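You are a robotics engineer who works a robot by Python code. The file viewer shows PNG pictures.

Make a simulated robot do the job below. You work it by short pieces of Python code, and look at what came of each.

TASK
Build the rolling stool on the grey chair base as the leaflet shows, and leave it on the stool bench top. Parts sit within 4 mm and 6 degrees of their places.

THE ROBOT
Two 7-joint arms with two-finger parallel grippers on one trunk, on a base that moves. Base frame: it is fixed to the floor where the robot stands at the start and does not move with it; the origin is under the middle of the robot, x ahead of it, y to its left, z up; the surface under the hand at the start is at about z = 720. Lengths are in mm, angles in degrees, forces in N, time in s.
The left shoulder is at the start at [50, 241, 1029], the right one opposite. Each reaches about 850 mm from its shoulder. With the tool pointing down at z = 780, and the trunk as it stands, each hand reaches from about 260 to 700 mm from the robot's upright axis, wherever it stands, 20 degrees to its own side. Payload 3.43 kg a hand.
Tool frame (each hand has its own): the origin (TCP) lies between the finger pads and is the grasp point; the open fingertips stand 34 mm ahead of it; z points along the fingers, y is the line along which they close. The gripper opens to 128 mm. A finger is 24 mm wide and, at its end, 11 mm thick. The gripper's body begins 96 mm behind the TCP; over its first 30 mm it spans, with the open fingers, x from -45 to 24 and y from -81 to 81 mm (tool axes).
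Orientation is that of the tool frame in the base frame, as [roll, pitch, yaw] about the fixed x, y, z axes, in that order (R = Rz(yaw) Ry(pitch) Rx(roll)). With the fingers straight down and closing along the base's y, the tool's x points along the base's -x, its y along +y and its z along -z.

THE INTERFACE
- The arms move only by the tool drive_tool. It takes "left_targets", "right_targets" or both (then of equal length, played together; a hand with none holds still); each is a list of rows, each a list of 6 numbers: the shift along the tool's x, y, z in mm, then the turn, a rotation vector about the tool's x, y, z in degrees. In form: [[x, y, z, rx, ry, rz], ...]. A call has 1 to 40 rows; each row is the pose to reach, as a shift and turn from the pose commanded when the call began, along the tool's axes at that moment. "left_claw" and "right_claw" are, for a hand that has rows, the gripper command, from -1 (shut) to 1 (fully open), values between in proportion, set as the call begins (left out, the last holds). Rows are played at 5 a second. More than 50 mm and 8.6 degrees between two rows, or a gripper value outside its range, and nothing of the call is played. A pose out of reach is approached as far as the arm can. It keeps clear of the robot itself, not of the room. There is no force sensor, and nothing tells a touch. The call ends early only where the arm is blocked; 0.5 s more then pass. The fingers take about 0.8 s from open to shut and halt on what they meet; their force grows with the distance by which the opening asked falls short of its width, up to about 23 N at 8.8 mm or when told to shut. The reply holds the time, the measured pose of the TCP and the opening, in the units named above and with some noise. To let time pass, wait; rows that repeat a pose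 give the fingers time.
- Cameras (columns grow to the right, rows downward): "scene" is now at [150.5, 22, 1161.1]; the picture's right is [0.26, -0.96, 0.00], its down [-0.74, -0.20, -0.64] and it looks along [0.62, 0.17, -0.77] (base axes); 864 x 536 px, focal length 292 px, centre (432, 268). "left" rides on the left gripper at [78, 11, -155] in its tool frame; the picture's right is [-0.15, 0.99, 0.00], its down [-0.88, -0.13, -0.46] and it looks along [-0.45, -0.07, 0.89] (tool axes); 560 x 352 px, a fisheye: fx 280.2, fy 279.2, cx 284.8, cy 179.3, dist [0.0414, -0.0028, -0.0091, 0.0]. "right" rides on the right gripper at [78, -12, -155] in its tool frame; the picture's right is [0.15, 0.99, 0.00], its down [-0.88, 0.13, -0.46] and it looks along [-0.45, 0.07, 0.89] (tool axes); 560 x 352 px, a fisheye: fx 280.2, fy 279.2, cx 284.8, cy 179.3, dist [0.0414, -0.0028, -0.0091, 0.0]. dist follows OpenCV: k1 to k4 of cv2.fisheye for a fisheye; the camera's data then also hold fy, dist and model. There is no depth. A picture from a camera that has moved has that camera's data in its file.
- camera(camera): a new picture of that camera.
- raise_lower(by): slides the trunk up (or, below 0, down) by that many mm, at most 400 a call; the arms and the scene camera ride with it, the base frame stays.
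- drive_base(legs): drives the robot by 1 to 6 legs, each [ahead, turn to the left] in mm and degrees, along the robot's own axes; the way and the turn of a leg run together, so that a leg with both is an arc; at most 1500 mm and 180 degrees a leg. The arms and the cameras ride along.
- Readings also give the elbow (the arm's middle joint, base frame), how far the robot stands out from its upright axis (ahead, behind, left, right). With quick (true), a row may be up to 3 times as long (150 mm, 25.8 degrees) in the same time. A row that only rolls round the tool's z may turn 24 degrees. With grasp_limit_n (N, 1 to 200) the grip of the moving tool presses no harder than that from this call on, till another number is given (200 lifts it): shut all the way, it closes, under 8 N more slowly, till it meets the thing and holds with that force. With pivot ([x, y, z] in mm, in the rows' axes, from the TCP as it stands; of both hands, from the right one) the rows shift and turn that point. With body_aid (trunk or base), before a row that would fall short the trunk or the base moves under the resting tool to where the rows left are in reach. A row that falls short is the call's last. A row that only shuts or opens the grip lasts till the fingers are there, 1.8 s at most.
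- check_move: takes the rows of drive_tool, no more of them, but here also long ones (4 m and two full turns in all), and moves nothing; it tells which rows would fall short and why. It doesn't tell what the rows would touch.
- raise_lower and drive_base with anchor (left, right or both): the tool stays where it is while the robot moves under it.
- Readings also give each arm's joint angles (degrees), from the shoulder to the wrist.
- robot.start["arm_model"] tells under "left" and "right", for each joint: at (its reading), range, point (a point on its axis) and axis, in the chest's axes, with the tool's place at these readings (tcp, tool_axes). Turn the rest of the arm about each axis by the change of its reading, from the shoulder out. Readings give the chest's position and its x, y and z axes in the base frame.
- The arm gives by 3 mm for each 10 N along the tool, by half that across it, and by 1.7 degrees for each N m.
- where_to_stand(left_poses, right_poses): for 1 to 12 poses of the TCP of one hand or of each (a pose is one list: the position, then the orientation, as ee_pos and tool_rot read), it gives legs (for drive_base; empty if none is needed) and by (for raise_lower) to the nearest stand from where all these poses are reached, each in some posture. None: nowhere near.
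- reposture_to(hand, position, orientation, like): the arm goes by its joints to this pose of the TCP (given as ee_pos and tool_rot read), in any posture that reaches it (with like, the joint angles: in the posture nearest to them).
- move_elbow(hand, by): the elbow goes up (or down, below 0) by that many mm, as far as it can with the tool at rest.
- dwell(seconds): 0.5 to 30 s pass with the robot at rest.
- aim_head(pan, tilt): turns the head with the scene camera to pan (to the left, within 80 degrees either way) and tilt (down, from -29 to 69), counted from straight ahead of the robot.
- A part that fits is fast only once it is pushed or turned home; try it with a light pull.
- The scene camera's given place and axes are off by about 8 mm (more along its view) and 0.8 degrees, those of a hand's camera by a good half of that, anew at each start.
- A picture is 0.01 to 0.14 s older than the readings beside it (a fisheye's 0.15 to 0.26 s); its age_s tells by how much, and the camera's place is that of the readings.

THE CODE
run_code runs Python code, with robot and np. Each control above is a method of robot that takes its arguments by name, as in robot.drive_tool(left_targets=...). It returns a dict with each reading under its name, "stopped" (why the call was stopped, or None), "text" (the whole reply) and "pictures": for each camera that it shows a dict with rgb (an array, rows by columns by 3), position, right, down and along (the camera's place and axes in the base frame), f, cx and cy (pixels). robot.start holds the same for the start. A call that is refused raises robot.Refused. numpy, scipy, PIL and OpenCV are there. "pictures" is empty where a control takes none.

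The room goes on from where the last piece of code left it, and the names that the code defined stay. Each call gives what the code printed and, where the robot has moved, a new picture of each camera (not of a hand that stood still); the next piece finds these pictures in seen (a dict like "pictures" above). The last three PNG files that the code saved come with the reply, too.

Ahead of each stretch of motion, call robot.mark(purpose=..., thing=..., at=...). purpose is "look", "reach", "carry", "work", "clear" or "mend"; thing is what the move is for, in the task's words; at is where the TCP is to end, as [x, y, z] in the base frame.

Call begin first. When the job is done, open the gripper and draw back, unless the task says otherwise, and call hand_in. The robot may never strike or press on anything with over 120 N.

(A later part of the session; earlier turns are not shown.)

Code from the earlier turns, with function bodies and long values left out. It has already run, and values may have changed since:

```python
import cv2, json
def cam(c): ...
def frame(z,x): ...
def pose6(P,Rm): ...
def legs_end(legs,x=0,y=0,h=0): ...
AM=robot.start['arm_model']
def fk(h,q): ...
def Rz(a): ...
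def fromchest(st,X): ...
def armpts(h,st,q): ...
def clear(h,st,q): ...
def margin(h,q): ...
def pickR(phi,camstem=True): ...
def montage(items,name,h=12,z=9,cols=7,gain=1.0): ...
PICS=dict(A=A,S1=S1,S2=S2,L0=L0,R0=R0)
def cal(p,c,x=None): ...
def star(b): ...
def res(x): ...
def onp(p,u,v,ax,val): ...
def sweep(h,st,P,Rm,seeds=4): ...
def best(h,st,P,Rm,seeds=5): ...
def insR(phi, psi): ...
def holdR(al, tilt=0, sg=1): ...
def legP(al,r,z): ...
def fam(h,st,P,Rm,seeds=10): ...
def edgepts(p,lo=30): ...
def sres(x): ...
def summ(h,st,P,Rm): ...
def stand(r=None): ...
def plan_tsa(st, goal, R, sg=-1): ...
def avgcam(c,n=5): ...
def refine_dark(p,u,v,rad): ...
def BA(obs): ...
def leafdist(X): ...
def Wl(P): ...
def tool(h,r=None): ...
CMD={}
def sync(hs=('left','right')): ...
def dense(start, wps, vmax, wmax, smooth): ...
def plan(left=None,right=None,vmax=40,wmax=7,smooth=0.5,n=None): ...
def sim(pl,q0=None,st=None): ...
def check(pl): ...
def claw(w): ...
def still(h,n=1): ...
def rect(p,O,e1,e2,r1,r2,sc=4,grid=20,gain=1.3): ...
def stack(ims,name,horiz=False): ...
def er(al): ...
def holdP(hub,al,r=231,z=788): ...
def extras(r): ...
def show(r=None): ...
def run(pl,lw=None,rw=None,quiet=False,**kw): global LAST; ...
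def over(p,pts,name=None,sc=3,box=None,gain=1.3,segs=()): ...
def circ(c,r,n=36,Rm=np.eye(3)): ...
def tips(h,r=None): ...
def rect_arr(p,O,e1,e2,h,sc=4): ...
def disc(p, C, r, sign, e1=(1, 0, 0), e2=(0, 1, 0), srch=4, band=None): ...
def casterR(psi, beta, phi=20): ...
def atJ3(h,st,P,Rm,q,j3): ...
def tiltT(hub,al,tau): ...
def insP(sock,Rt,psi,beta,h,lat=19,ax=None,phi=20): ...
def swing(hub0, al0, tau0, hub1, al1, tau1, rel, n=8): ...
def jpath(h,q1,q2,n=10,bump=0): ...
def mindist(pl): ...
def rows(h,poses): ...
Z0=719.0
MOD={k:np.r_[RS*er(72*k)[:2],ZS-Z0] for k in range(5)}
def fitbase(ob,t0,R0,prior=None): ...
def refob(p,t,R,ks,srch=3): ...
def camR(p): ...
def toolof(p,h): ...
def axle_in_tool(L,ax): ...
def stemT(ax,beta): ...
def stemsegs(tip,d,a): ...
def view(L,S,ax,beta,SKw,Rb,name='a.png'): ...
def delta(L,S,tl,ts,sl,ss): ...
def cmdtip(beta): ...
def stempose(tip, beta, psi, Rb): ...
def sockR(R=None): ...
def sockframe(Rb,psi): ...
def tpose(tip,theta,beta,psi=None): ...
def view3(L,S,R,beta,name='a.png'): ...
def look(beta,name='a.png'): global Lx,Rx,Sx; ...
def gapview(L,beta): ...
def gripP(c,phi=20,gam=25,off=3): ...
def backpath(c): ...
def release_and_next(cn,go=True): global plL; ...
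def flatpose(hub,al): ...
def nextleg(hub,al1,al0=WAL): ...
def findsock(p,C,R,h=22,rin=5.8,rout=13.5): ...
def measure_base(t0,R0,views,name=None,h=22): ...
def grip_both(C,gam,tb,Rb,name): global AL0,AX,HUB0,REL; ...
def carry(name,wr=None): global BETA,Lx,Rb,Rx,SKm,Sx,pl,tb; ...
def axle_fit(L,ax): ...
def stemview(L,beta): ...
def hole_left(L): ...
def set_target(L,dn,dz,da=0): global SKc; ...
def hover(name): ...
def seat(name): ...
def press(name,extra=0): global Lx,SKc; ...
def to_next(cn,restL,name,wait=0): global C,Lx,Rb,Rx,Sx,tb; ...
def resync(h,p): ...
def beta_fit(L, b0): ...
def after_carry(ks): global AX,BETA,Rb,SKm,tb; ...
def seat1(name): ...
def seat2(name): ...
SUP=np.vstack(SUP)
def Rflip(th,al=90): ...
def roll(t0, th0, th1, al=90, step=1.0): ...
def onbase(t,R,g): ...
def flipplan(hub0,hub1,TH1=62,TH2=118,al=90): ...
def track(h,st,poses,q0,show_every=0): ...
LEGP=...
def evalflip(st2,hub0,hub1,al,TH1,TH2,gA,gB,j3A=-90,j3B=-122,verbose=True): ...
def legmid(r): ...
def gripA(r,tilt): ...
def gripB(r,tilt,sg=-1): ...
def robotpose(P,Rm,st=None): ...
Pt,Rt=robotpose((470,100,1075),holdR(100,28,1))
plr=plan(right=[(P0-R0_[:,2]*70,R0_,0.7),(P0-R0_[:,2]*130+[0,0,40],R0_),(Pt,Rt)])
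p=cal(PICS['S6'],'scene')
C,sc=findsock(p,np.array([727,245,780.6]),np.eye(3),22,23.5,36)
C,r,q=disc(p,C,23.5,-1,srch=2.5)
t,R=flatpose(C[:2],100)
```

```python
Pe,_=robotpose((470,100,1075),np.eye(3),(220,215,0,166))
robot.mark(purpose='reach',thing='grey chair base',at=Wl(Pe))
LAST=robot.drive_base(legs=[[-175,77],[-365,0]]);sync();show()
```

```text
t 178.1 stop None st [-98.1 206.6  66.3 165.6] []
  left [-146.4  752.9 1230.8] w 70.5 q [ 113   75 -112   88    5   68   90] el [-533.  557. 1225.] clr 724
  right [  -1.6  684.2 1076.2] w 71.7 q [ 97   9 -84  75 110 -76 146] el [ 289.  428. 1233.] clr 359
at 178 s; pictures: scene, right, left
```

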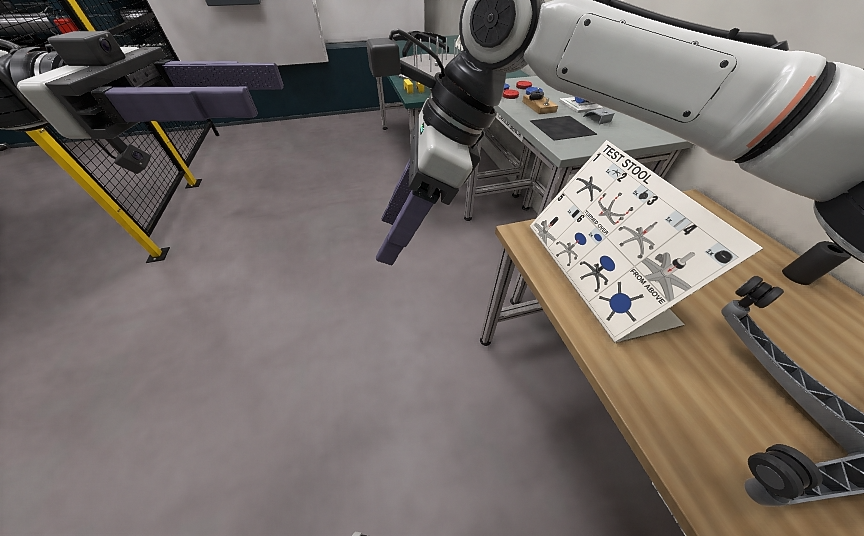

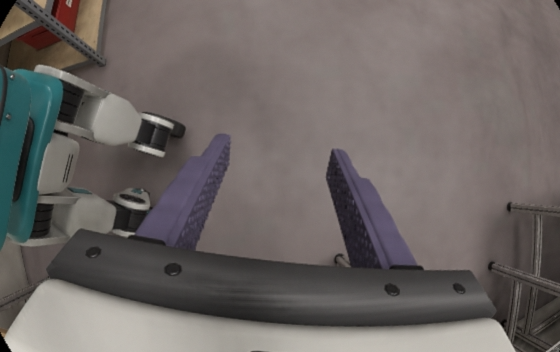

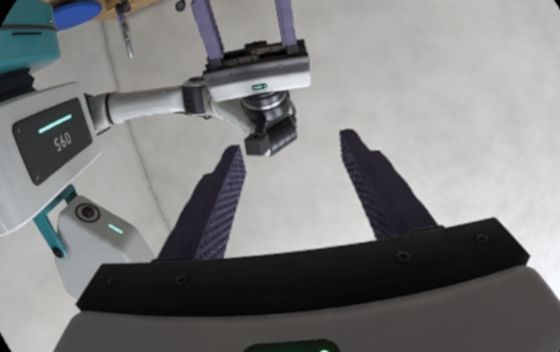

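```python
legs=[[0,-63.3],[315,-3]];print(legs_end(legs,*stand()[:3]))
LAST=robot.drive_base(legs=legs);sync();show()
```

```text
(np.float64(216.72387402333734), np.float64(215.09589722850524), 0.04999999999999716)
t 183.2 stop None st [211.1 225.9   1.5 166.8] []
  left [ 684.9  499.3 1228.9] w 70.5 q [ 113   75 -112   88    5   68   90] el [ 340.  765. 1225.] clr 133
  right [ 684.   340.4 1073.7] w 71.7 q [ 97   9 -84  75 110 -76 146] el [ 576.  -34. 1231.] clr 212
at 183 s; pictures: scene, right, left
```

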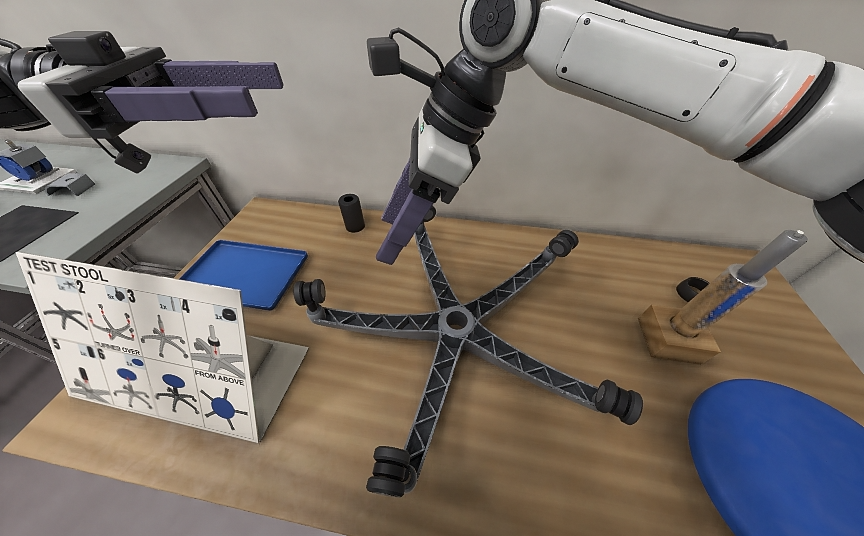

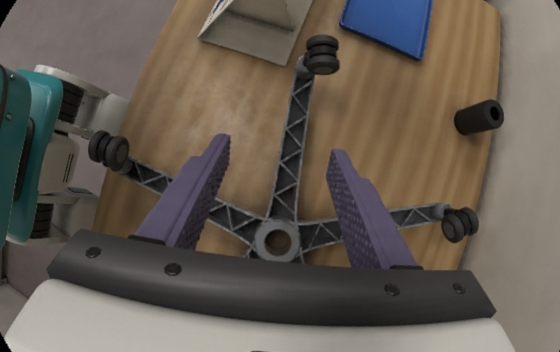

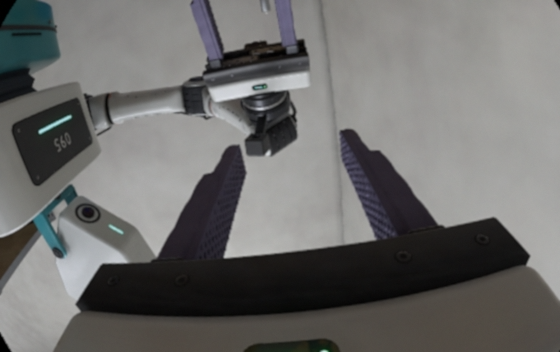

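```python
PICS['S7']=avgcam('scene',4);PICS['R7']=avgcam('right',3)
for k,c in (('S7','scene'),('R7','right')):
    p=cal(PICS[k],c);C,sc=findsock(p,np.array([729,245,780.6]),np.eye(3),22,23.5,36);C,r,q=disc(p,C,23.5,-1,srch=2.5);print(C,r,q,sc)
t,R=flatpose((729,245),100)
stack([over(cal(PICS['S7'],'scene'),[t+R@m for m in MOD.values()],None,2.2,(270,190,670,510),segs=[t+SUP@R.T]),over(cal(PICS['R7'],'right'),[t+R@m for m in MOD.values()],None,2,(60,0,520,352),segs=[t+SUP@R.T])],'s.png',True)
s=stand()
for h in (90,120):
  for hub1 in [(730,215),(730,245),(750,245)]:
    print(h,hub1);evalflip((s[0],s[1],s[2],h),(729,245),hub1,100,70,118,gripA(195,28),gripB(115,10,-1),j3B=-115,verbose=(h==90 and hub1==(730,245)))
```

```text
[728.4 245.6 780.6] 23.22756544408478 0.21500666338736174 69.53212
[728.8 243.8 780.6] 23.11403111908275 0.27210959122603207 57.31234
90 (730, 215)
leaf 39 seat 36 chest x 196, umin on table 447
right err 0 leaf 111 margin 9 base 40
left err 0 leaf 30 margin 1 base 47
90 (730, 245)
leaf 9 seat 36 chest x 196, umin on table 447
right err 0 leaf 111 margin 6 base 40
     0 [696. 433. 776.] [ 74. -12. -90.  46.  96. -61. 134.] [ 552.   77. 1034.]
     64 [ 739.  188. 1116.] [ 63.  32. -43.  73. 142. -73. 111.] [ 520. -158. 1010.]
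     118 [ 705.  390. 1181.] [ 45. -17. -28.  58. 155. -63.  77.] [486.  91. 925.]
left err 0 leaf 30 margin 4 base 47
     70 [ 747.  145. 1059.] [  84.   19. -115.   76.   68.   62.   23.] [ 549.  559. 1079.]
     122 [ 699.  422. 1119.] [ 139.   58. -141.   93.    2.   58.   95.] [ 376.  728. 1240.]
     180 [750. 133. 851.] [ 108.  -19. -142.   49.  -26.   57.  141.] [ 536.  361. 1195.]
90 (750, 245)
leaf 9 seat 36 chest x 207, umin on table 467
right err 0 leaf 111 margin 5 base 40
left err 0 leaf 30 margin 2 base 47
120 (730, 215)
leaf 39 seat 36 chest x 196, umin on table 447
right err 0 leaf 111 margin 9 base 37
left err 0 leaf 38 margin 1 base 47
120 (730, 245)
leaf 9 seat 36 chest x 196, umin on table 447
right err 0 leaf 111 margin 6 base 37
left err 0 leaf 38 margin 3 base 47
120 (750, 245)
leaf 9 seat 36 chest x 207, umin on table 467
right err 0 leaf 111 margin 5 base 37
left err 0 leaf 38 margin 2 base 47
at 183 s; pictures: s.png
```

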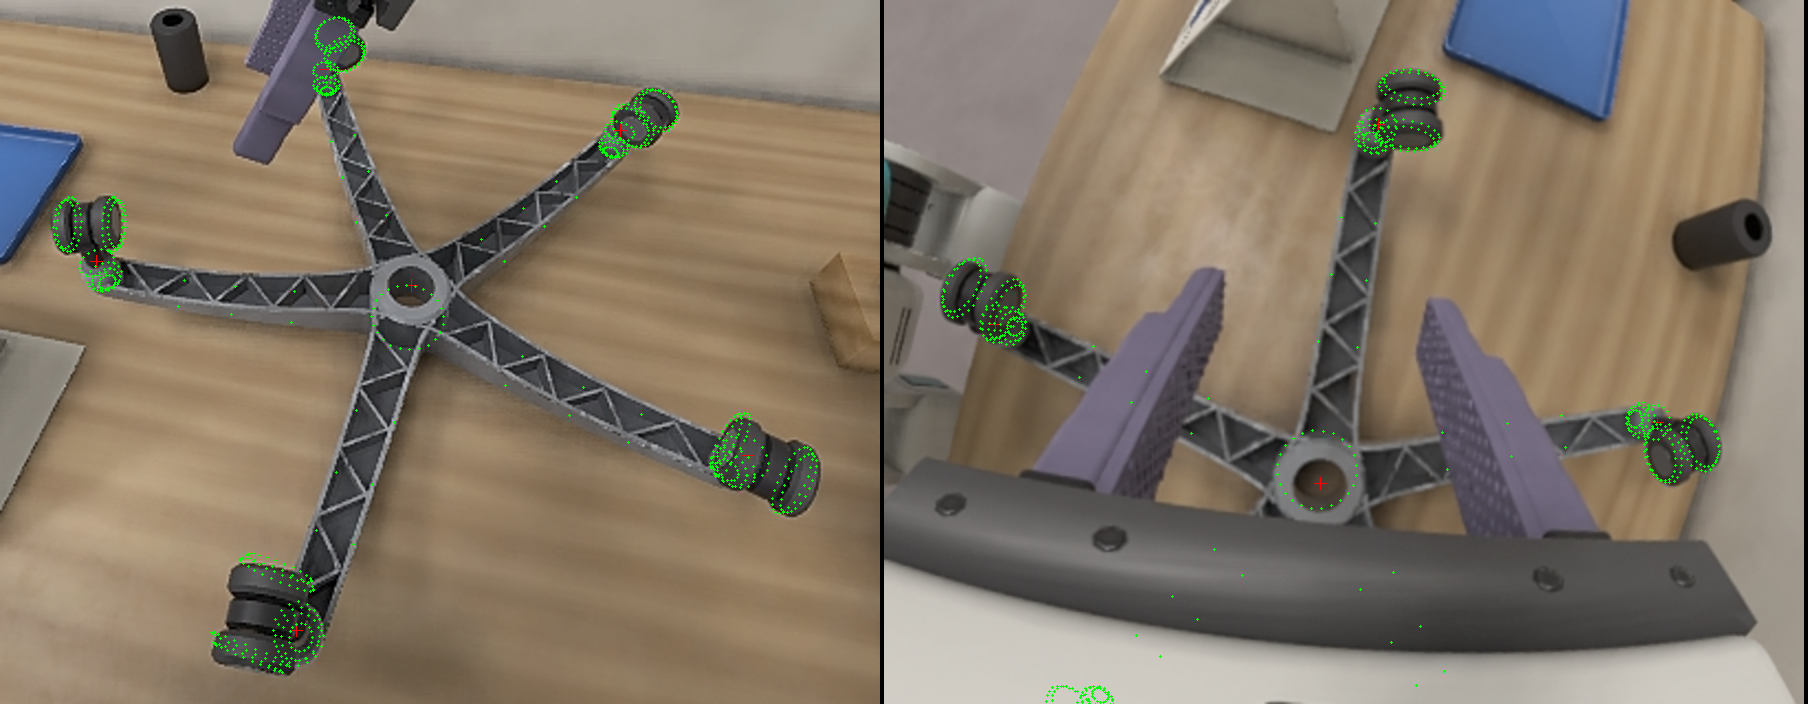

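```python
s=stand()
for h in (166,140,110):
  for gB in [(115,10),(105,14)]:
    print(h,gB);evalflip((s[0],s[1],s[2],h),(729,245),(725,220),100,70,118,gripA(195,28),gripB(*gB,-1),j3B=-115,verbose=(gB[0]==105))
```

```text
166 (115, 10)
leaf 34 seat 36 chest x 191, umin on table 442
right err 0 leaf 111 margin 5 base 34
left err 0 leaf 54 margin 0 base 47
166 (105, 14)
leaf 34 seat 36 chest x 191, umin on table 442
right err 0 leaf 111 margin 5 base 34
     0 [696. 433. 776.] [ 65. -18. -90.  30.  95. -57. 122.] [ 526.  108. 1074.]
     64 [ 739.  188. 1116.] [ 56.  31. -44.  71. 142. -75. 102.] [ 506. -155. 1055.]
     118 [ 700.  365. 1181.] [ 39. -14. -28.  55. 155. -73.  74.] [467.  76. 975.]
left err 0 leaf 56 margin 3 base 37
     70 [ 747.  142. 1049.] [  71.   11. -115.   58.   63.   73.   25.] [ 542.  516. 1085.]
     122 [ 693.  403. 1110.] [ 126.   60. -140.   99.    7.   50.   79.] [ 391.  735. 1279.]
     180 [743. 119. 852.] [  99.  -20. -144.   49.  -29.   47.  141.] [ 545.  360. 1224.]
140 (115, 10)
leaf 34 seat 36 chest x 191, umin on table 442
right err 0 leaf 111 margin 8 base 36
left err 0 leaf 45 margin 1 base 47
140 (105, 14)
leaf 34 seat 36 chest x 191, umin on table 442
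right err 0 leaf 111 margin 8 base 36
     0 [696. 433. 776.] [ 68. -15. -90.  37.  95. -58. 127.] [ 537.   94. 1059.]
     64 [ 739.  188. 1116.] [ 58.  31. -43.  72. 142. -74. 106.] [ 510. -157. 1038.]
     118 [ 700.  365. 1181.] [ 40. -14. -28.  59. 154. -69.  77.] [470.  75. 951.]
left err 0 leaf 44 margin 3 base 37
     70 [ 747.  142. 1049.] [  74.   13. -115.   64.   65.   71.   24.] [ 546.  527. 1077.]
     122 [ 693.  403. 1110.] [ 130.   60. -140.   99.    7.   51.   83.] [ 385.  734. 1262.]
     180 [743. 119. 852.] [ 103.  -19. -143.   51.  -27.   48.  141.] [ 542.  362. 1219.]
110 (115, 10)
leaf 34 seat 36 chest x 191, umin on table 442
right err 0 leaf 111 margin 9 base 38
left err 0 leaf 35 margin 1 base 47
110 (105, 14)
leaf 34 seat 36 chest x 191, umin on table 442
right err 0 leaf 111 margin 9 base 38
     0 [696. 433. 776.] [ 71. -13. -90.  43.  95. -60. 131.] [ 547.   82. 1044.]
     64 [ 739.  188. 1116.] [ 61.  31. -43.  73. 142. -74. 109.] [ 516. -158. 1021.]
     118 [ 700.  365. 1181.] [ 41. -14. -28.  63. 154. -64.  79.] [475.  75. 926.]
left err 0 leaf 32 margin 4 base 37
     70 [ 747.  142. 1049.] [  78.   15. -115.   69.   67.   68.   23.] [ 549.  537. 1068.]
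     122 [ 693.  403. 1110.] [ 134.   60. -140.   98.    6.   53.   87.] [ 380.  733. 1244.]
     180 [743. 119. 852.] [ 108.  -19. -143.   53.  -24.   50.  141.] [ 538.  363. 1211.]
at 183 s; pictures: none, as the robot has not moved
```

```python
HUB0=(728.6,245);AL=100
s1,s2,s3=flipplan(HUB0,(725,220),70,118,AL)
gA=gripA(195,28);gB=gripB(110,12,-1)
PA,RA=onbase(s1[0][1],Rflip(0,AL),gA);print(PA)
plA=plan(right=[(PA-RA[:,2]*110,RA),(PA,RA,0.6)])
sim(plA)
full={'right':plA['right']+[onbase(t,Rflip(th,AL),gA) for th,t in s1[5::5]+s2[3::4]]}
print(len(full['right']));sim(full);check(full)
print([(round(th),t.round().tolist()) for th,t in s1[::10]])
print([round(float(legmid(r)),1) for r in (80,110,150,195,230)])
```

```text
[695.4 433.3 776.2]
 sim right 12 rows; clr 111 margin 5 err 0.2 q [ 66.3 -18.1 -93.9  30.4  99.7 -55.3 122. ]
33
 sim right 33 rows; clr 111 margin 5 err 0.2 q [ 39.5 -13.6 -29.   54.9 156.  -72.7  73.6]
 check: right hand would fall short: row 12 (row 12: the arm would meet the robot's body; short by 3.0 mm and 0.0 degrees; another posture of the arm reaches the last pose; with body_aid the robot looks for a place from which the rows are in reach)
[(0, [729.0, 245.0, 719.0]), (10, [729.0, 244.0, 726.0]), (20, [729.0, 242.0, 741.0]), (30, [730.0, 235.0, 785.0]), (40, [733.0, 220.0, 827.0]), (50, [737.0, 198.0, 868.0]), (60, [742.0, 169.0, 903.0]), (70, [748.0, 134.0, 942.0])]
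[34.4, 36.7, 42.0, 50.1, 58.5]
at 183 s; pictures: scene
```

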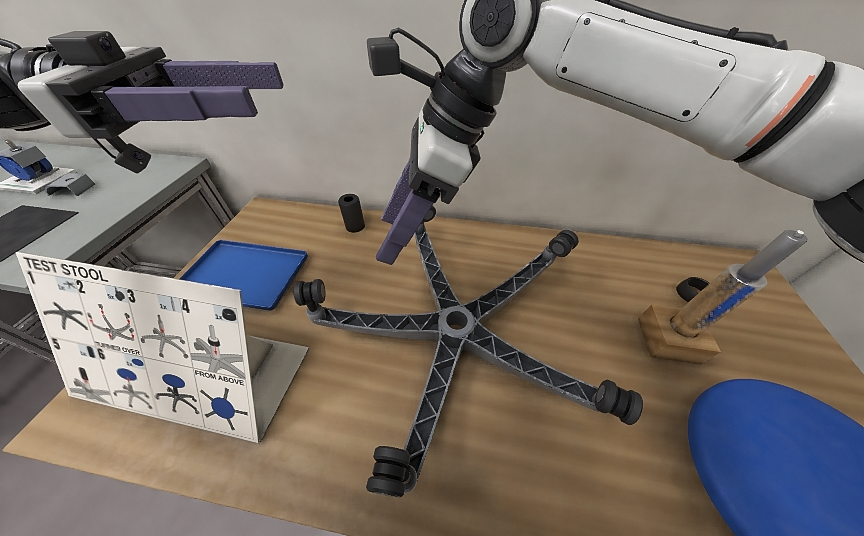

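```python
def shifted(pl,dz): return {h:[(P+[0,0,dz],Rm) for P,Rm in ps] for h,ps in pl.items()}
for h in (140,120,100):
    print(h);check(shifted(full,stand()[3]-h))
```

```text
140
 check: every row is in reach
120
 check: every row is in reach
100
 check: every row is in reach
at 183 s; pictures: scene
```

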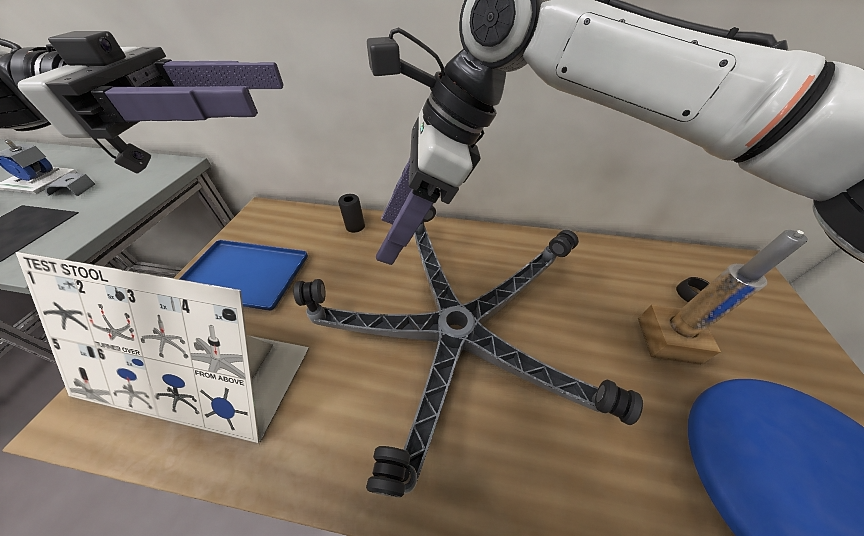

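```python
def flipseq(h,gB,hub1,slide=0):
    dz=stand()[3]-h
    s1,s2,s3=flipplan(HUB0,hub1,70,118,AL)
    A=lambda s:onbase(s[1],Rflip(s[0],AL),gA);Bq=lambda s:onbase(s[1],Rflip(s[0],AL),gB)
    L0=(CMD['left'][0]-[0,0,dz],CMD['left'][1])
    R=[(PA-RA[:,2]*110,RA),(PA,RA)]+[A(s1[i]) for i in (15,30,45,58,70)];L=[L0]*7
    Pb,Rb=Bq(s1[-1]);L+=[(Pb-Rb[:,2]*110,Rb),(Pb,Rb)];R+=[R[-1]]*2
    for s in s2[3::4]: R.append(A(s));L.append(Bq(s))
    Pa,Ra=R[-1];R+=[(Pa-Ra[:,2]*80,Ra),(np.array([690,60,1080.]),Rz(60)@frame((.9,0,.43),(-.43,0,.9))),(np.array([680,-150,1050.]),frame((1,0,0),(0,0,1)))];L+=[L[-1]]*3
    for i,s in enumerate(s3[6::7]): 
        P_,R_=Bq(s);L.append((P_+[0,slide*(i+1)/9,0],R_));R.append(R[-1])
    return shifted({'left':L,'right':R},dz)
for h in (140,120,100):
    sq=flipseq(h,gB,(725,220),10);print(h,len(sq['left']));check(sq)
```

```text
140 28
 check: every row is in reach
120 28
 check: every row is in reach
100 28
 check: every row is in reach
at 183 s; pictures: scene
```

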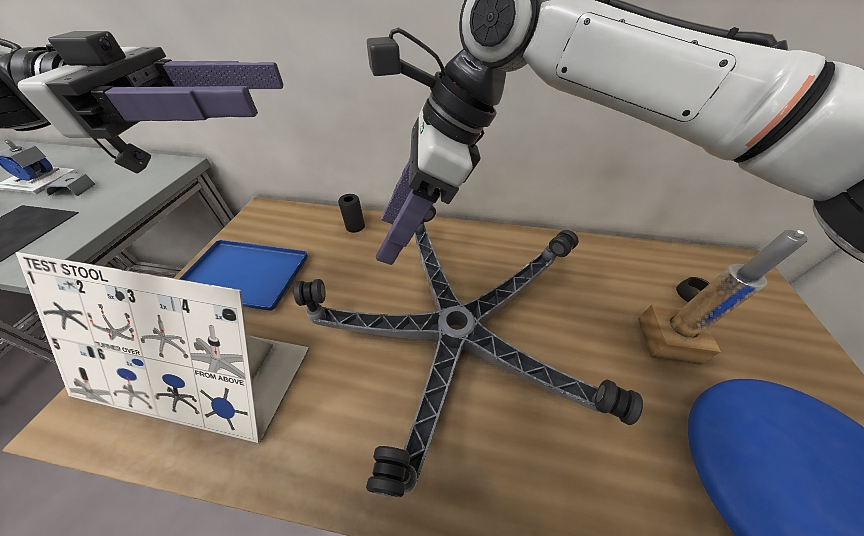

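```python
robot.mark(purpose='reach',thing='grey chair base',at=Wl(PA))
LAST=robot.raise_lower(by=-40);sync();show()
plA=plan(right=[(PA-RA[:,2]*110,RA),(PA,RA,0.6)]);sim(plA)
run(plA)
```

```text
t 184.3 stop None st [211.5 225.9   1.5 128.6] []
  left [ 686.3  499.9 1190. ] w 70.5 q [ 111   75 -110   88    5   68   91] el [ 342.  767. 1185.] clr 96
  right [ 683.2  341.1 1036.1] w 71.7 q [ 96   9 -83  75 110 -76 146] el [ 580.  -36. 1194.] clr 203
 sim right 12 rows; clr 111 margin 9 err 0.1 q [ 70.9 -14.1 -94.2  40.2  99.4 -56.8 129. ]
t 187.0 stop None st [211.5 225.9   1.5 128.4] ["right joints allow a turn about the tool's z of: [40.0, -300.0]"]
  left [ 686.3  500.  1189.7] w 70.5 q [ 111   75 -110   88    5   68   91] el [ 342.  767. 1185.] clr 95
  right [694.7 434.  774.7] w 71.7 q [ 71 -14 -94  40  99 -57 129] el [ 545.   89. 1058.] clr 113
  err right [-0.7  0.6 -1.5] [-0.   0.1  0.2]
at 187 s; pictures: scene, right, left
```

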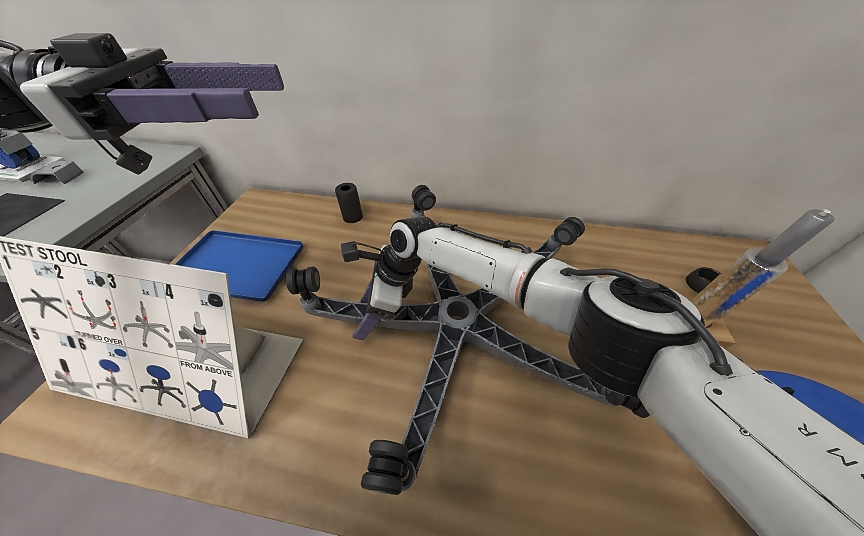

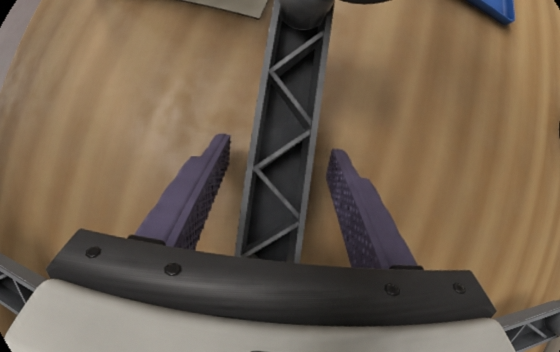

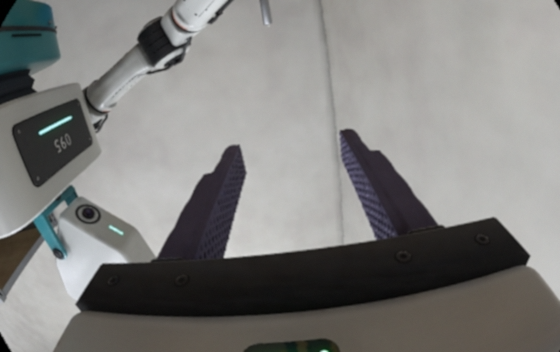

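```python
def ease(a,b,n,e0=True,e1=True):
    v=np.ones(n);
    if e0: v[:3]*=[.25,.55,.85]
    if e1: v[-3:]*=[.85,.55,.25]
    return a+(b-a)*np.cumsum(v)/v.sum()
def at(seq,th):
    T=np.array([s[0] for s in seq]);X=np.array([s[1] for s in seq]);return np.array([np.interp(th,T,X[:,i]) for i in range(3)])
robot.mark(purpose='work',thing='grey chair base (turn it over)',at=Wl(onbase(at(s1,70),Rflip(70,AL),gA)[0]))
run({'right':still('right',1)},rw=0,grasp_limit_n=200)
PICS['G0']=cam('right')
pl={'right':[onbase(at(s1,th),Rflip(th,AL),gA) for th in ease(0,36,13)]};sim(pl)
run(pl)
```

```text
t 188.2 stop None st [211.5 225.9   1.5 128.4] ["right joints allow a turn about the tool's z of: [40.0, -300.0]"]
  left [ 686.4  500.  1189.6] w 70.5 q [ 111   75 -110   88    5   68   91] el [ 342.  767. 1185.] clr 95
  right [696.2 432.2 774. ] w 39.6 q [ 71 -14 -94  40  99 -57 129] el [ 545.   89. 1058.] clr 115
  err right [ 0.8 -1.1 -2.2] [-0.1 -0.   0.1]
 sim right 13 rows; clr 112 margin 10 err 0.2 q [ 67.6  18.6 -69.5  74.3 119.2 -56.4 117.6]
t 191.3 stop None st [211.5 225.9   1.5 126.9] ["right joints allow a turn about the tool's z of: [70.0, -290.0]"]
  left [ 688.4  499.4 1189.3] w 70.5 q [ 112   75 -110   88    5   68   91] el [ 343.  768. 1185.] clr 95
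  right [711.8 345.1 965.9] w 39.6 q [ 68  19 -70  74 119 -56 118] el [ 551.  -89. 1049.] clr 201
  err right [ 1.1 -1.  -3.4] [-0.2  0.1  0. ]
at 191 s; pictures: scene, right, left
```

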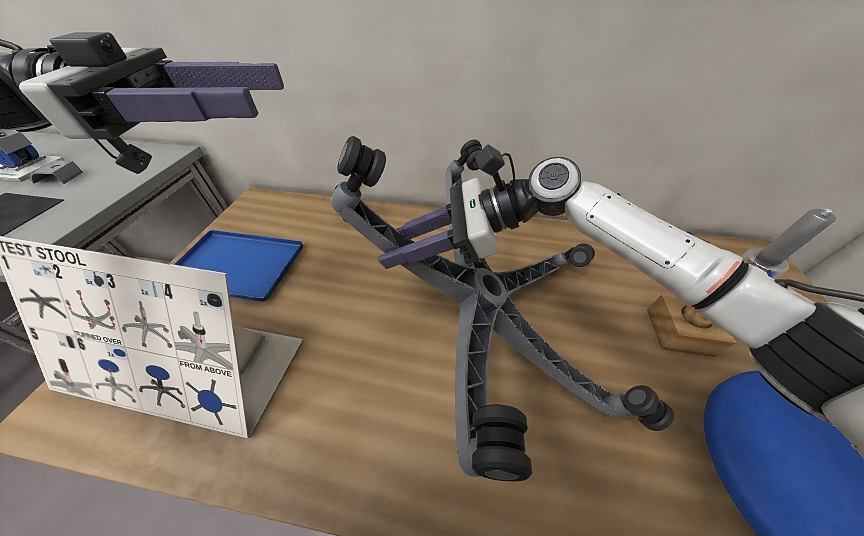

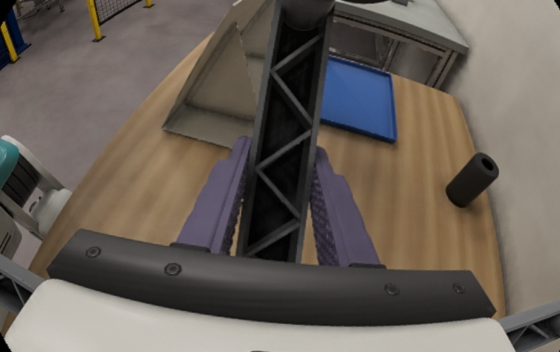

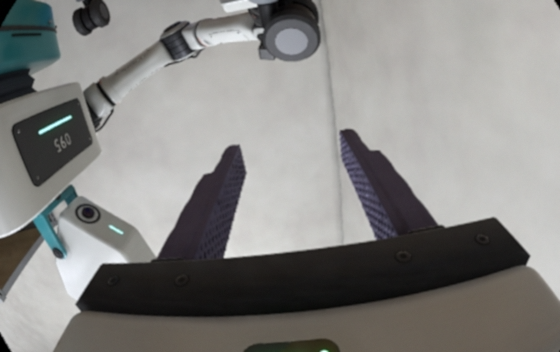

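```python
def ov(t,R,name='s.png',box=(250,60,750,536),sc=2.4,p=None):
    p=p or cal(cam('scene'),'scene');over(p,[t+R@m for m in MOD.values()],name,sc,box,segs=[t+SUP@R.T])
ov(at(s1,36),Rflip(36,AL))
a=PICS['G0']['rgb'].astype(np.float32).mean(2)[20:240,250:320];b=seen['right']['rgb'].astype(np.float32).mean(2)[20:240,250:320]
print(cv2.phaseCorrelate(a,b))
```

```text
((-0.18606943394566144, 0.6651903723738144), 0.7668595066776982)
at 191 s; pictures: s.png
```

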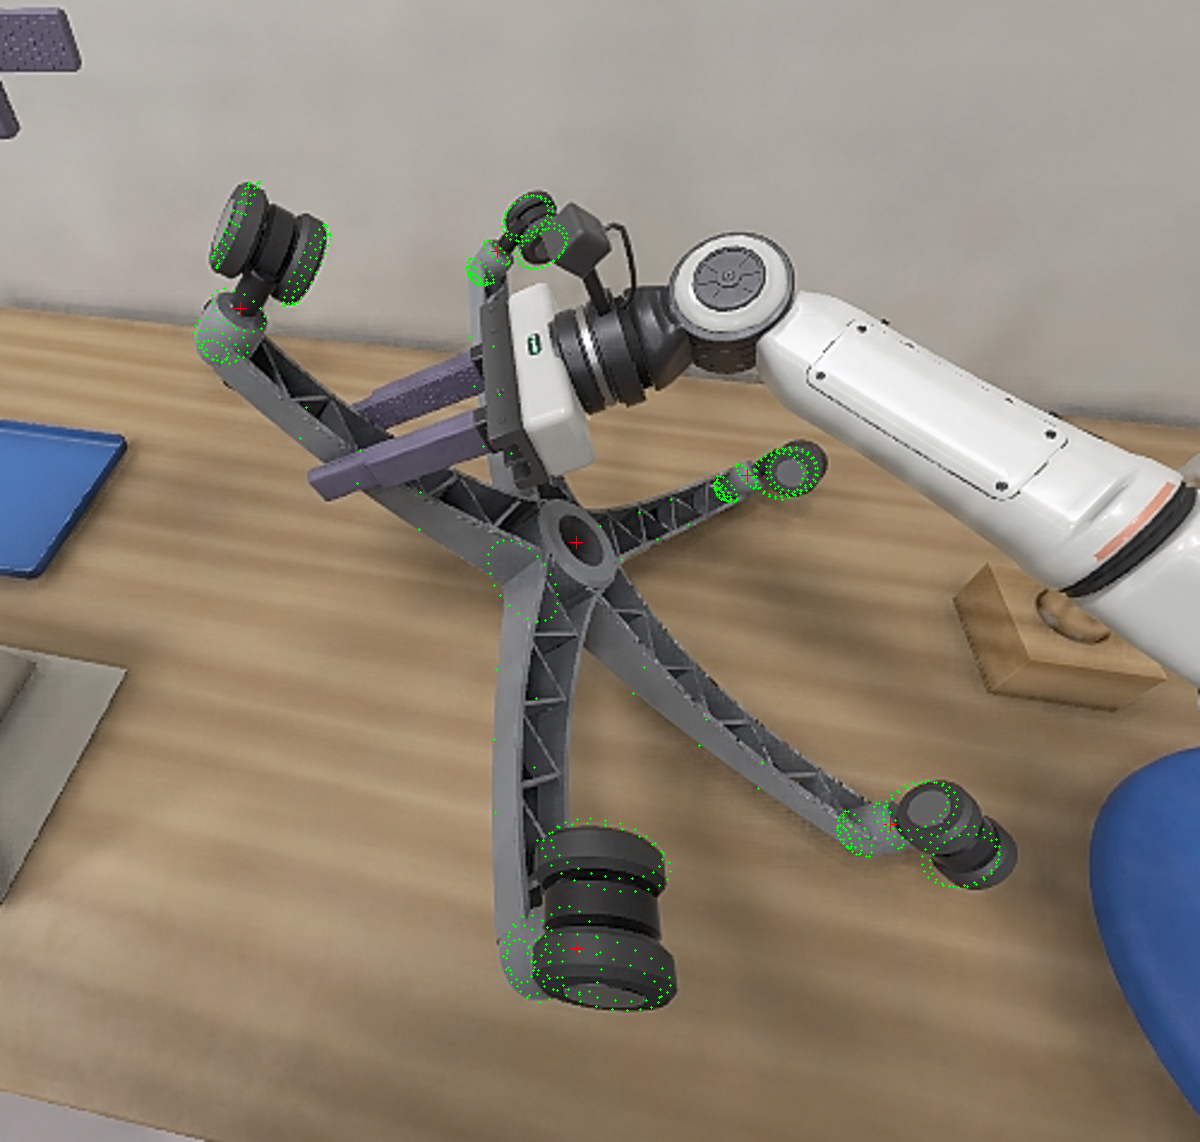

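```python
def basepts(t,R): return t+np.vstack([LEGP,SUP])@R.T
def armclear(h,qs,poses,st=None,n=30):
    st=st or stand();o=[]
    for q,(t,R) in zip(qs,poses):
        Xa,ra=armpts(h,st,q);o.append((np.linalg.norm(Xa[:n,None]-basepts(t,R)[None],axis=2)-ra[:n,None]).min())
    return np.array(o).round()
def qsof(h,ps,q0=None,st=None): return [o[0] for o in track(h,st or stand(),ps,LAST[h+'_joint angles'] if q0 is None else q0)]
ths=list(ease(36,70,12))
Pb,Rb=onbase(at(s1,70),Rflip(70,AL),gB);print(Pb,Rb[:,2])
Lp=plan(left=[(Pb-Rb[:,2]*110,Rb)])['left'];print(len(Lp))
Lp=still('left',5)+Lp;ths+= [70]*(len(Lp)-len(ths))
pl={'left':Lp,'right':[onbase(at(s1,th),Rflip(th,AL),gA) for th in ths]}
sim(pl);check(pl)
bp=[(at(s1,th),Rflip(th,AL)) for th in ths]
print(armclear('left',qsof('left',Lp),bp));print(armclear('right',qsof('right',pl['right']),bp,n=26))
print([round(clear('left',stand(),q)) for q in qsof('left',Lp)])
```

```text
[ 746.4  143.8 1054.1] [ 0.1 -0.8  0.5]
11
 sim left 16 rows; clr -53 margin 36 err 0.1 q [  62.6   28.3 -100.    68.9   42.9   69.5   31.7]
 sim right 16 rows; clr 202 margin 15 err 0.1 q [ 59.6  33.7 -40.9  68.8 149.1 -78.1 105.3]
 check: every row is in reach
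[ 83.  85.  92. 101. 117. 136. 143. 150. 160. 159. 144. 125.  97.  74.  54.  50.]
[63. 63. 63. 63. 63. 63. 63. 63. 60. 48. 41. 37. 37. 37. 37. 37.]
[95, 95, 95, 95, 95, 91, 73, 52, 41, 24, -6, -31, -53, -38, -28, -26]
at 191 s; pictures: scene
```

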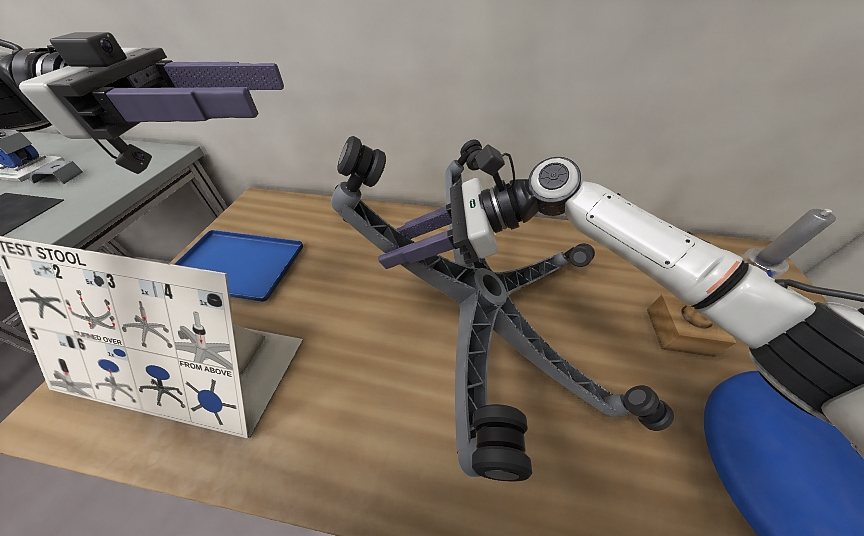

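```python
def tryB(wps,q0=None,gB_=gB,pr=True):
    Lp=plan(left=wps)['left'];tr=track('left',stand(),Lp,LAST['left_joint angles'] if q0 is None else q0)
    print(len(Lp),[round(o[2]) for o in tr],tr[-1][0].round(),tr[-1][3].round(),'base',armclear('left',[o[0] for o in tr],[(at(s1,70),Rflip(70,AL))]*len(tr),n=29).min());return Lp,tr
def Bor(pitch): return onbase(at(s1,70),Rflip(70,AL),gripB(110,pitch-20,-1))[1]
for p1,d1,z1 in [(0,90,30),(10,80,10),(15,70,0),(-10,100,60)]:
    R1=Bor(p1);P1=Pb+d1*er(AL)+[0,0,z1]
    tryB([(P1,R1),(Pb,Rb)])
q0=np.array(LAST['left_joint angles'])
for j3 in (-125,-135):
    q,e=atJ3('left',stand(),*CMD['left'],q0,j3);print(j3,q,e,fromchest(stand(),fk('left',q)[2][3]))
    R1=Bor(10);tryB([(Pb+80*er(AL)+[0,0,10],R1),(Pb,Rb)],q)
```

```text
15 [94, 87, 78, 71, 73, 86, 85, 76, 64, 41, 15, 0, 4, 13, 15] [ 59.  18. -82.  69.  31.  53.  37.] [ 512.  553. 1003.] base 42.0
14 [93, 83, 71, 61, 64, 66, 51, 37, 25, 12, 1, 2, 13, 15] [ 62.  19. -88.  69.  38.  55.  34.] [ 519.  555. 1016.] base 42.0
13 [92, 81, 66, 57, 66, 50, 31, 18, 5, -2, 2, 13, 15] [ 63.  19. -90.  69.  40.  55.  33.] [ 521.  555. 1021.] base 42.0
16 [94, 92, 89, 87, 90, 102, 122, 130, 112, 78, 45, 14, -1, 5, 15, 17] [ 55.  18. -75.  69.  23.  51.  42.] [503. 549. 987.] base 42.0
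-125 [ 122.9   73.5 -125.    87.8    9.9   68.8   87. ] 1.1766587704187259e-11 [ 341.2  763.1 1202.5]
14 [93, 83, 71, 61, 64, 69, 55, 44, 35, 23, 12, 9, 15, 17] [ 68.  18. -98.  69.  48.  58.  29.] [ 530.  554. 1040.] base 42.0
-135 [ 130.2   71.7 -135.    87.8   13.9   69.4   83.9] 3.410605131648481e-13 [ 341.8  760.3 1216.5]
14 [93, 83, 71, 61, 64, 71, 58, 50, 46, 39, 29, 26, 29, 29] [  74.   17. -109.   69.   60.   64.   25.] [ 543.  547. 1068.] base 42.0
at 191 s; pictures: none, as the robot has not moved
```

```python
s1x=roll(np.r_[HUB0,Z0],0,84,AL)
for th in (70,76,82):
    t=at(s1x,th);X=t+SUP@Rflip(th,AL).T
    print(th,t.round(),'seat',round((np.hypot(X[:,0]-533,X[:,1]+319)-158)[X[:,2]<850].min()),'vmin',X[:,1].min().round(), 'low',X[np.argsort(X[:,2])[[0,20,40]]].round().tolist())
    for g in [(110,12),(120,6),(125,0)]:
        P_,R_=onbase(t,Rflip(th,AL),gripB(*g,-1));o=[]
        for j3 in (-90,-100,-110,-120,-130):
            q,e=atJ3('left',stand(),P_,R_,[74,17,-109,69,60,64,25],j3);o.append(round(clear('left',stand(),q)))
        print('   ',g,P_.round(),o,q.round())
```

```text
70 [748. 134. 942.] seat 36 vmin -133.0 low [[942.0, -50.0, 719.0], [602.0, -49.0, 728.0], [938.0, 5.0, 731.0]]
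    (110, 12) [ 746.  144. 1054.] [15, 19, 31, 49, 68] [  85.   11. -130.   69.   79.   76.   20.]
    (120, 6) [ 746.  147. 1064.] [10, 19, 35, 54, 74] [  90.   15. -130.   76.   78.   68.   21.]
    (125, 0) [ 746.  148. 1070.] [14, 28, 45, 64, 84] [  94.   18. -130.   80.   76.   62.   22.]
76 [752. 110. 964.] seat 31 vmin -138.0 low [[942.0, -50.0, 719.0], [959.0, -33.0, 731.0], [938.0, 4.0, 737.0]]
    (110, 12) [ 753.  108. 1076.] [28, 40, 58, 80, 103] [  91.    9. -130.   72.   82.   67.   21.]
    (120, 6) [ 752.  110. 1086.] [32, 49, 70, 92, 115] [  96.   12. -130.   77.   81.   60.   22.]
    (125, 0) [ 752.  111. 1092.] [43, 63, 85, 107, 129] [ 100.   14. -130.   81.   80.   53.   25.]
82 [757.  84. 983.] seat 27 vmin -143.0 low [[941.0, -55.0, 719.0], [950.0, -80.0, 731.0], [601.0, -112.0, 741.0]]
    (110, 12) [ 759.   70. 1094.] [42, 63, 88, 116, 141] [  96.    5. -130.   71.   85.   59.   23.]
    (120, 6) [ 759.   71. 1105.] [55, 80, 107, 133, 158] [ 101.    7. -130.   76.   84.   52.   26.]
    (125, 0) [ 759.   71. 1111.] [69, 97, 125, 150, 174] [ 106.    8. -130.   78.   81.   46.   30.]
at 191 s; pictures: none, as the robot has not moved
```

```python
def evalnat(TH1,g,hub1,slide,p1=5,d1=90,z1=15):
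    s1,s2,s3=flipplan(HUB0,hub1,TH1,118,AL);gB=gripB(*g,-1)
    Pb,Rb=onbase(s1[-1][1],Rflip(TH1,AL),gB)
    R1=onbase(s1[-1][1],Rflip(TH1,AL),gripB(g[0],p1-(90-TH1),-1))[1]
    Lp=plan(left=[(Pb+d1*er(AL)+[0,0,z1],R1),(Pb,Rb)])['left'];n0=len(Lp)
    Lp+=[onbase(t,Rflip(th,AL),gB) for th,t in s2[1::2]];n1=len(Lp)
    Lp+=[onbase(t+[0,slide*(th-118)/62,0],Rflip(th,AL),gB) for th,t in s3[2::4]]
    tr=track('left',stand(),Lp,LAST['left_joint angles'])
    print(TH1,g,'clr',[round(min(o[2] for o in tr[a:b])) for a,b in ((0,n0),(n0,n1),(n1,999))],'err',round(max(o[1] for o in tr),1),[tr[i][0].round().astype(int).tolist() for i in (n0-1,n1-1,-1)])
    Rp=[onbase(t,Rflip(th,AL),gA) for th,t in s1[38::3]+s2[1::2]];tr=track('right',stand(),Rp,LAST['right_joint angles'])
    print('    right margin',round(min(margin('right',o[0]) for o in tr)),tr[-1][0].round(),armclear('right',[o[0] for o in tr],[(t,Rflip(th,AL)) for th,t in s1[38::3]+s2[1::2]],n=26).min())
for TH1,g in [(77,(110,12)),(77,(118,8)),(80,(110,12))]: evalnat(TH1,g,(725,220),10)
```

```text
77 (110, 12) clr [23, 27, 80] err 0.1 [[65, 16, -84, 72, 31, 42, 40], [120, 68, -122, 97, -5, 56, 94], [103, -18, -138, 50, -35, 53, 145]]
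    right margin 8 [ 41. -13. -29.  61. 156. -67.  77.] 11.0
77 (118, 8) clr [27, 36, 98] err 0.1 [[68, 19, -85, 76, 31, 37, 43], [127, 65, -128, 97, -7, 56, 97], [99, -21, -135, 41, -41, 61, 146]]
    right margin 8 [ 41. -13. -29.  61. 156. -67.  77.] 11.0
80 (110, 12) clr [30, 37, 80] err 0.1 [[67, 14, -84, 72, 30, 37, 43], [121, 68, -124, 97, -5, 56, 93], [103, -18, -139, 50, -34, 53, 144]]
    right margin 8 [ 41. -13. -29.  61. 156. -67.  77.] 2.0
at 191 s; pictures: none, as the robot has not moved
```

```python
for TH1,g in [(72,(115,10)),(74,(115,10))]: evalnat(TH1,g,(725,220),10)
TH1=73;gBp=(115,10);gB=gripB(*gBp,-1)
s1,s2,s3=flipplan(HUB0,(725,220),TH1,118,AL)
ths=list(ease(36,TH1,12))
Pb,Rb=onbase(s1[-1][1],Rflip(TH1,AL),gB)
R1=onbase(s1[-1][1],Rflip(TH1,AL),gripB(gBp[0],8-(90-TH1),-1))[1];P1=Pb+90*er(AL)+[0,0,15]
Lp=still('left',4)+plan(left=[(P1,R1)])['left'];ths+= [TH1]*(len(Lp)-len(ths))
pl={'left':Lp,'right':[onbase(at(s1,th),Rflip(th,AL),gA) for th in ths]}
res=sim(pl);check(pl)
bp=[(at(s1,th),Rflip(th,AL)) for th in ths]
print(armclear('left',qsof('left',Lp),bp));print(armclear('right',qsof('right',pl['right']),bp,n=26))
print([round(clear('left',stand(),q)) for q in qsof('left',Lp)],P1)
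```

```text
72 (115, 10) clr [8, 15, 90] err 0.2 [[63, 20, -85, 73, 34, 47, 37], [122, 67, -124, 97, -7, 56, 97], [101, -20, -137, 46, -37, 57, 146]]
    right margin 9 [ 40. -13. -29.  61. 155. -67.  77.] 33.0
74 (115, 10) clr [14, 21, 90] err 0.2 [[65, 19, -85, 73, 33, 44, 39], [123, 67, -124, 97, -7, 56, 96], [101, -20, -137, 46, -37, 57, 146]]
    right margin 9 [ 41. -13. -29.  61. 155. -67.  77.] 21.0
 sim left 14 rows; clr 46 margin 36 err 0.0 q [ 83.1  40.8 -98.9  92.6  29.2  35.3  53.5]
 sim right 14 rows; clr 203 margin 13 err 0.1 q [ 59.1  33.9 -38.   66.3 150.8 -81.  105.3]
 check: every row is in reach
[ 83.  85.  94. 104. 118. 117. 117. 124. 122. 114.  93.  70.  43.  39.]
[63. 63. 63. 63. 63. 63. 63. 63. 51. 38. 29. 25. 25. 25.]
[95, 95, 95, 95, 93, 84, 74, 67, 76, 76, 63, 53, 47, 46] [ 733.7  216.1 1085.5]
at 191 s; pictures: scene
```

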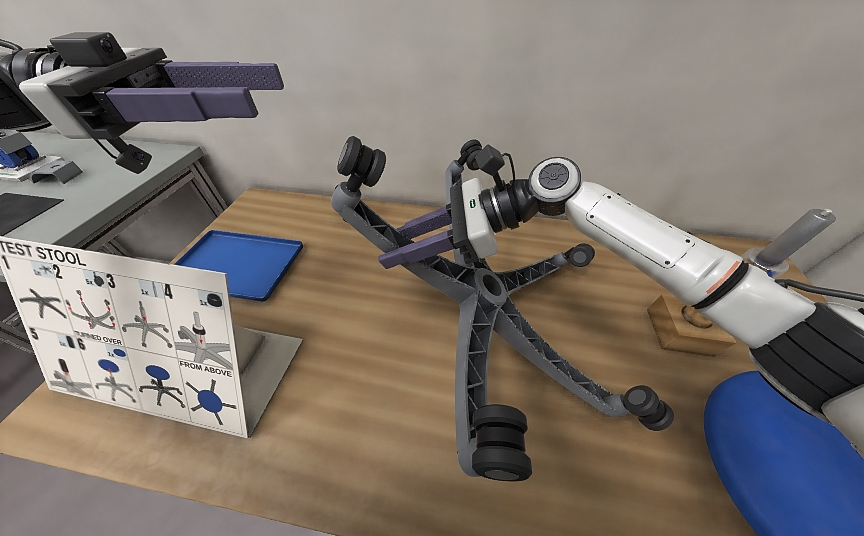

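```python
robot.mark(purpose='work',thing='grey chair base (turn it over)',at=Wl(pl['right'][-1][0]))
run(pl)
ov(s1[-1][1],Rflip(TH1,AL),box=(300,0,864,536),sc=2.2)
```

```text
t 195.3 stop None st [211.5 225.9   1.5 126.2] ["left joints allow a turn about the tool's z of: [290.0, -140.0]", "right joints allow a turn about the tool's z of: [70.0, -290.0]"]
  left [ 730.9  216.9 1086.2] w 70.5 q [ 83  41 -98  94  28  35  54] el [ 494.  663. 1119.] clr 46
  right [ 752.8  123.7 1150. ] w 39.6 q [ 56  31 -30  66 144 -83 109] el [ 512. -157. 1022.] clr 452
  err left [-2.8  0.8  0.7] [ 0.1  0.2 -0.2]
  err right [ 2.8  0.2 -2.9] [ 0.  -0.1 -0.3]
at 195 s; pictures: scene, right, left, s.png
```

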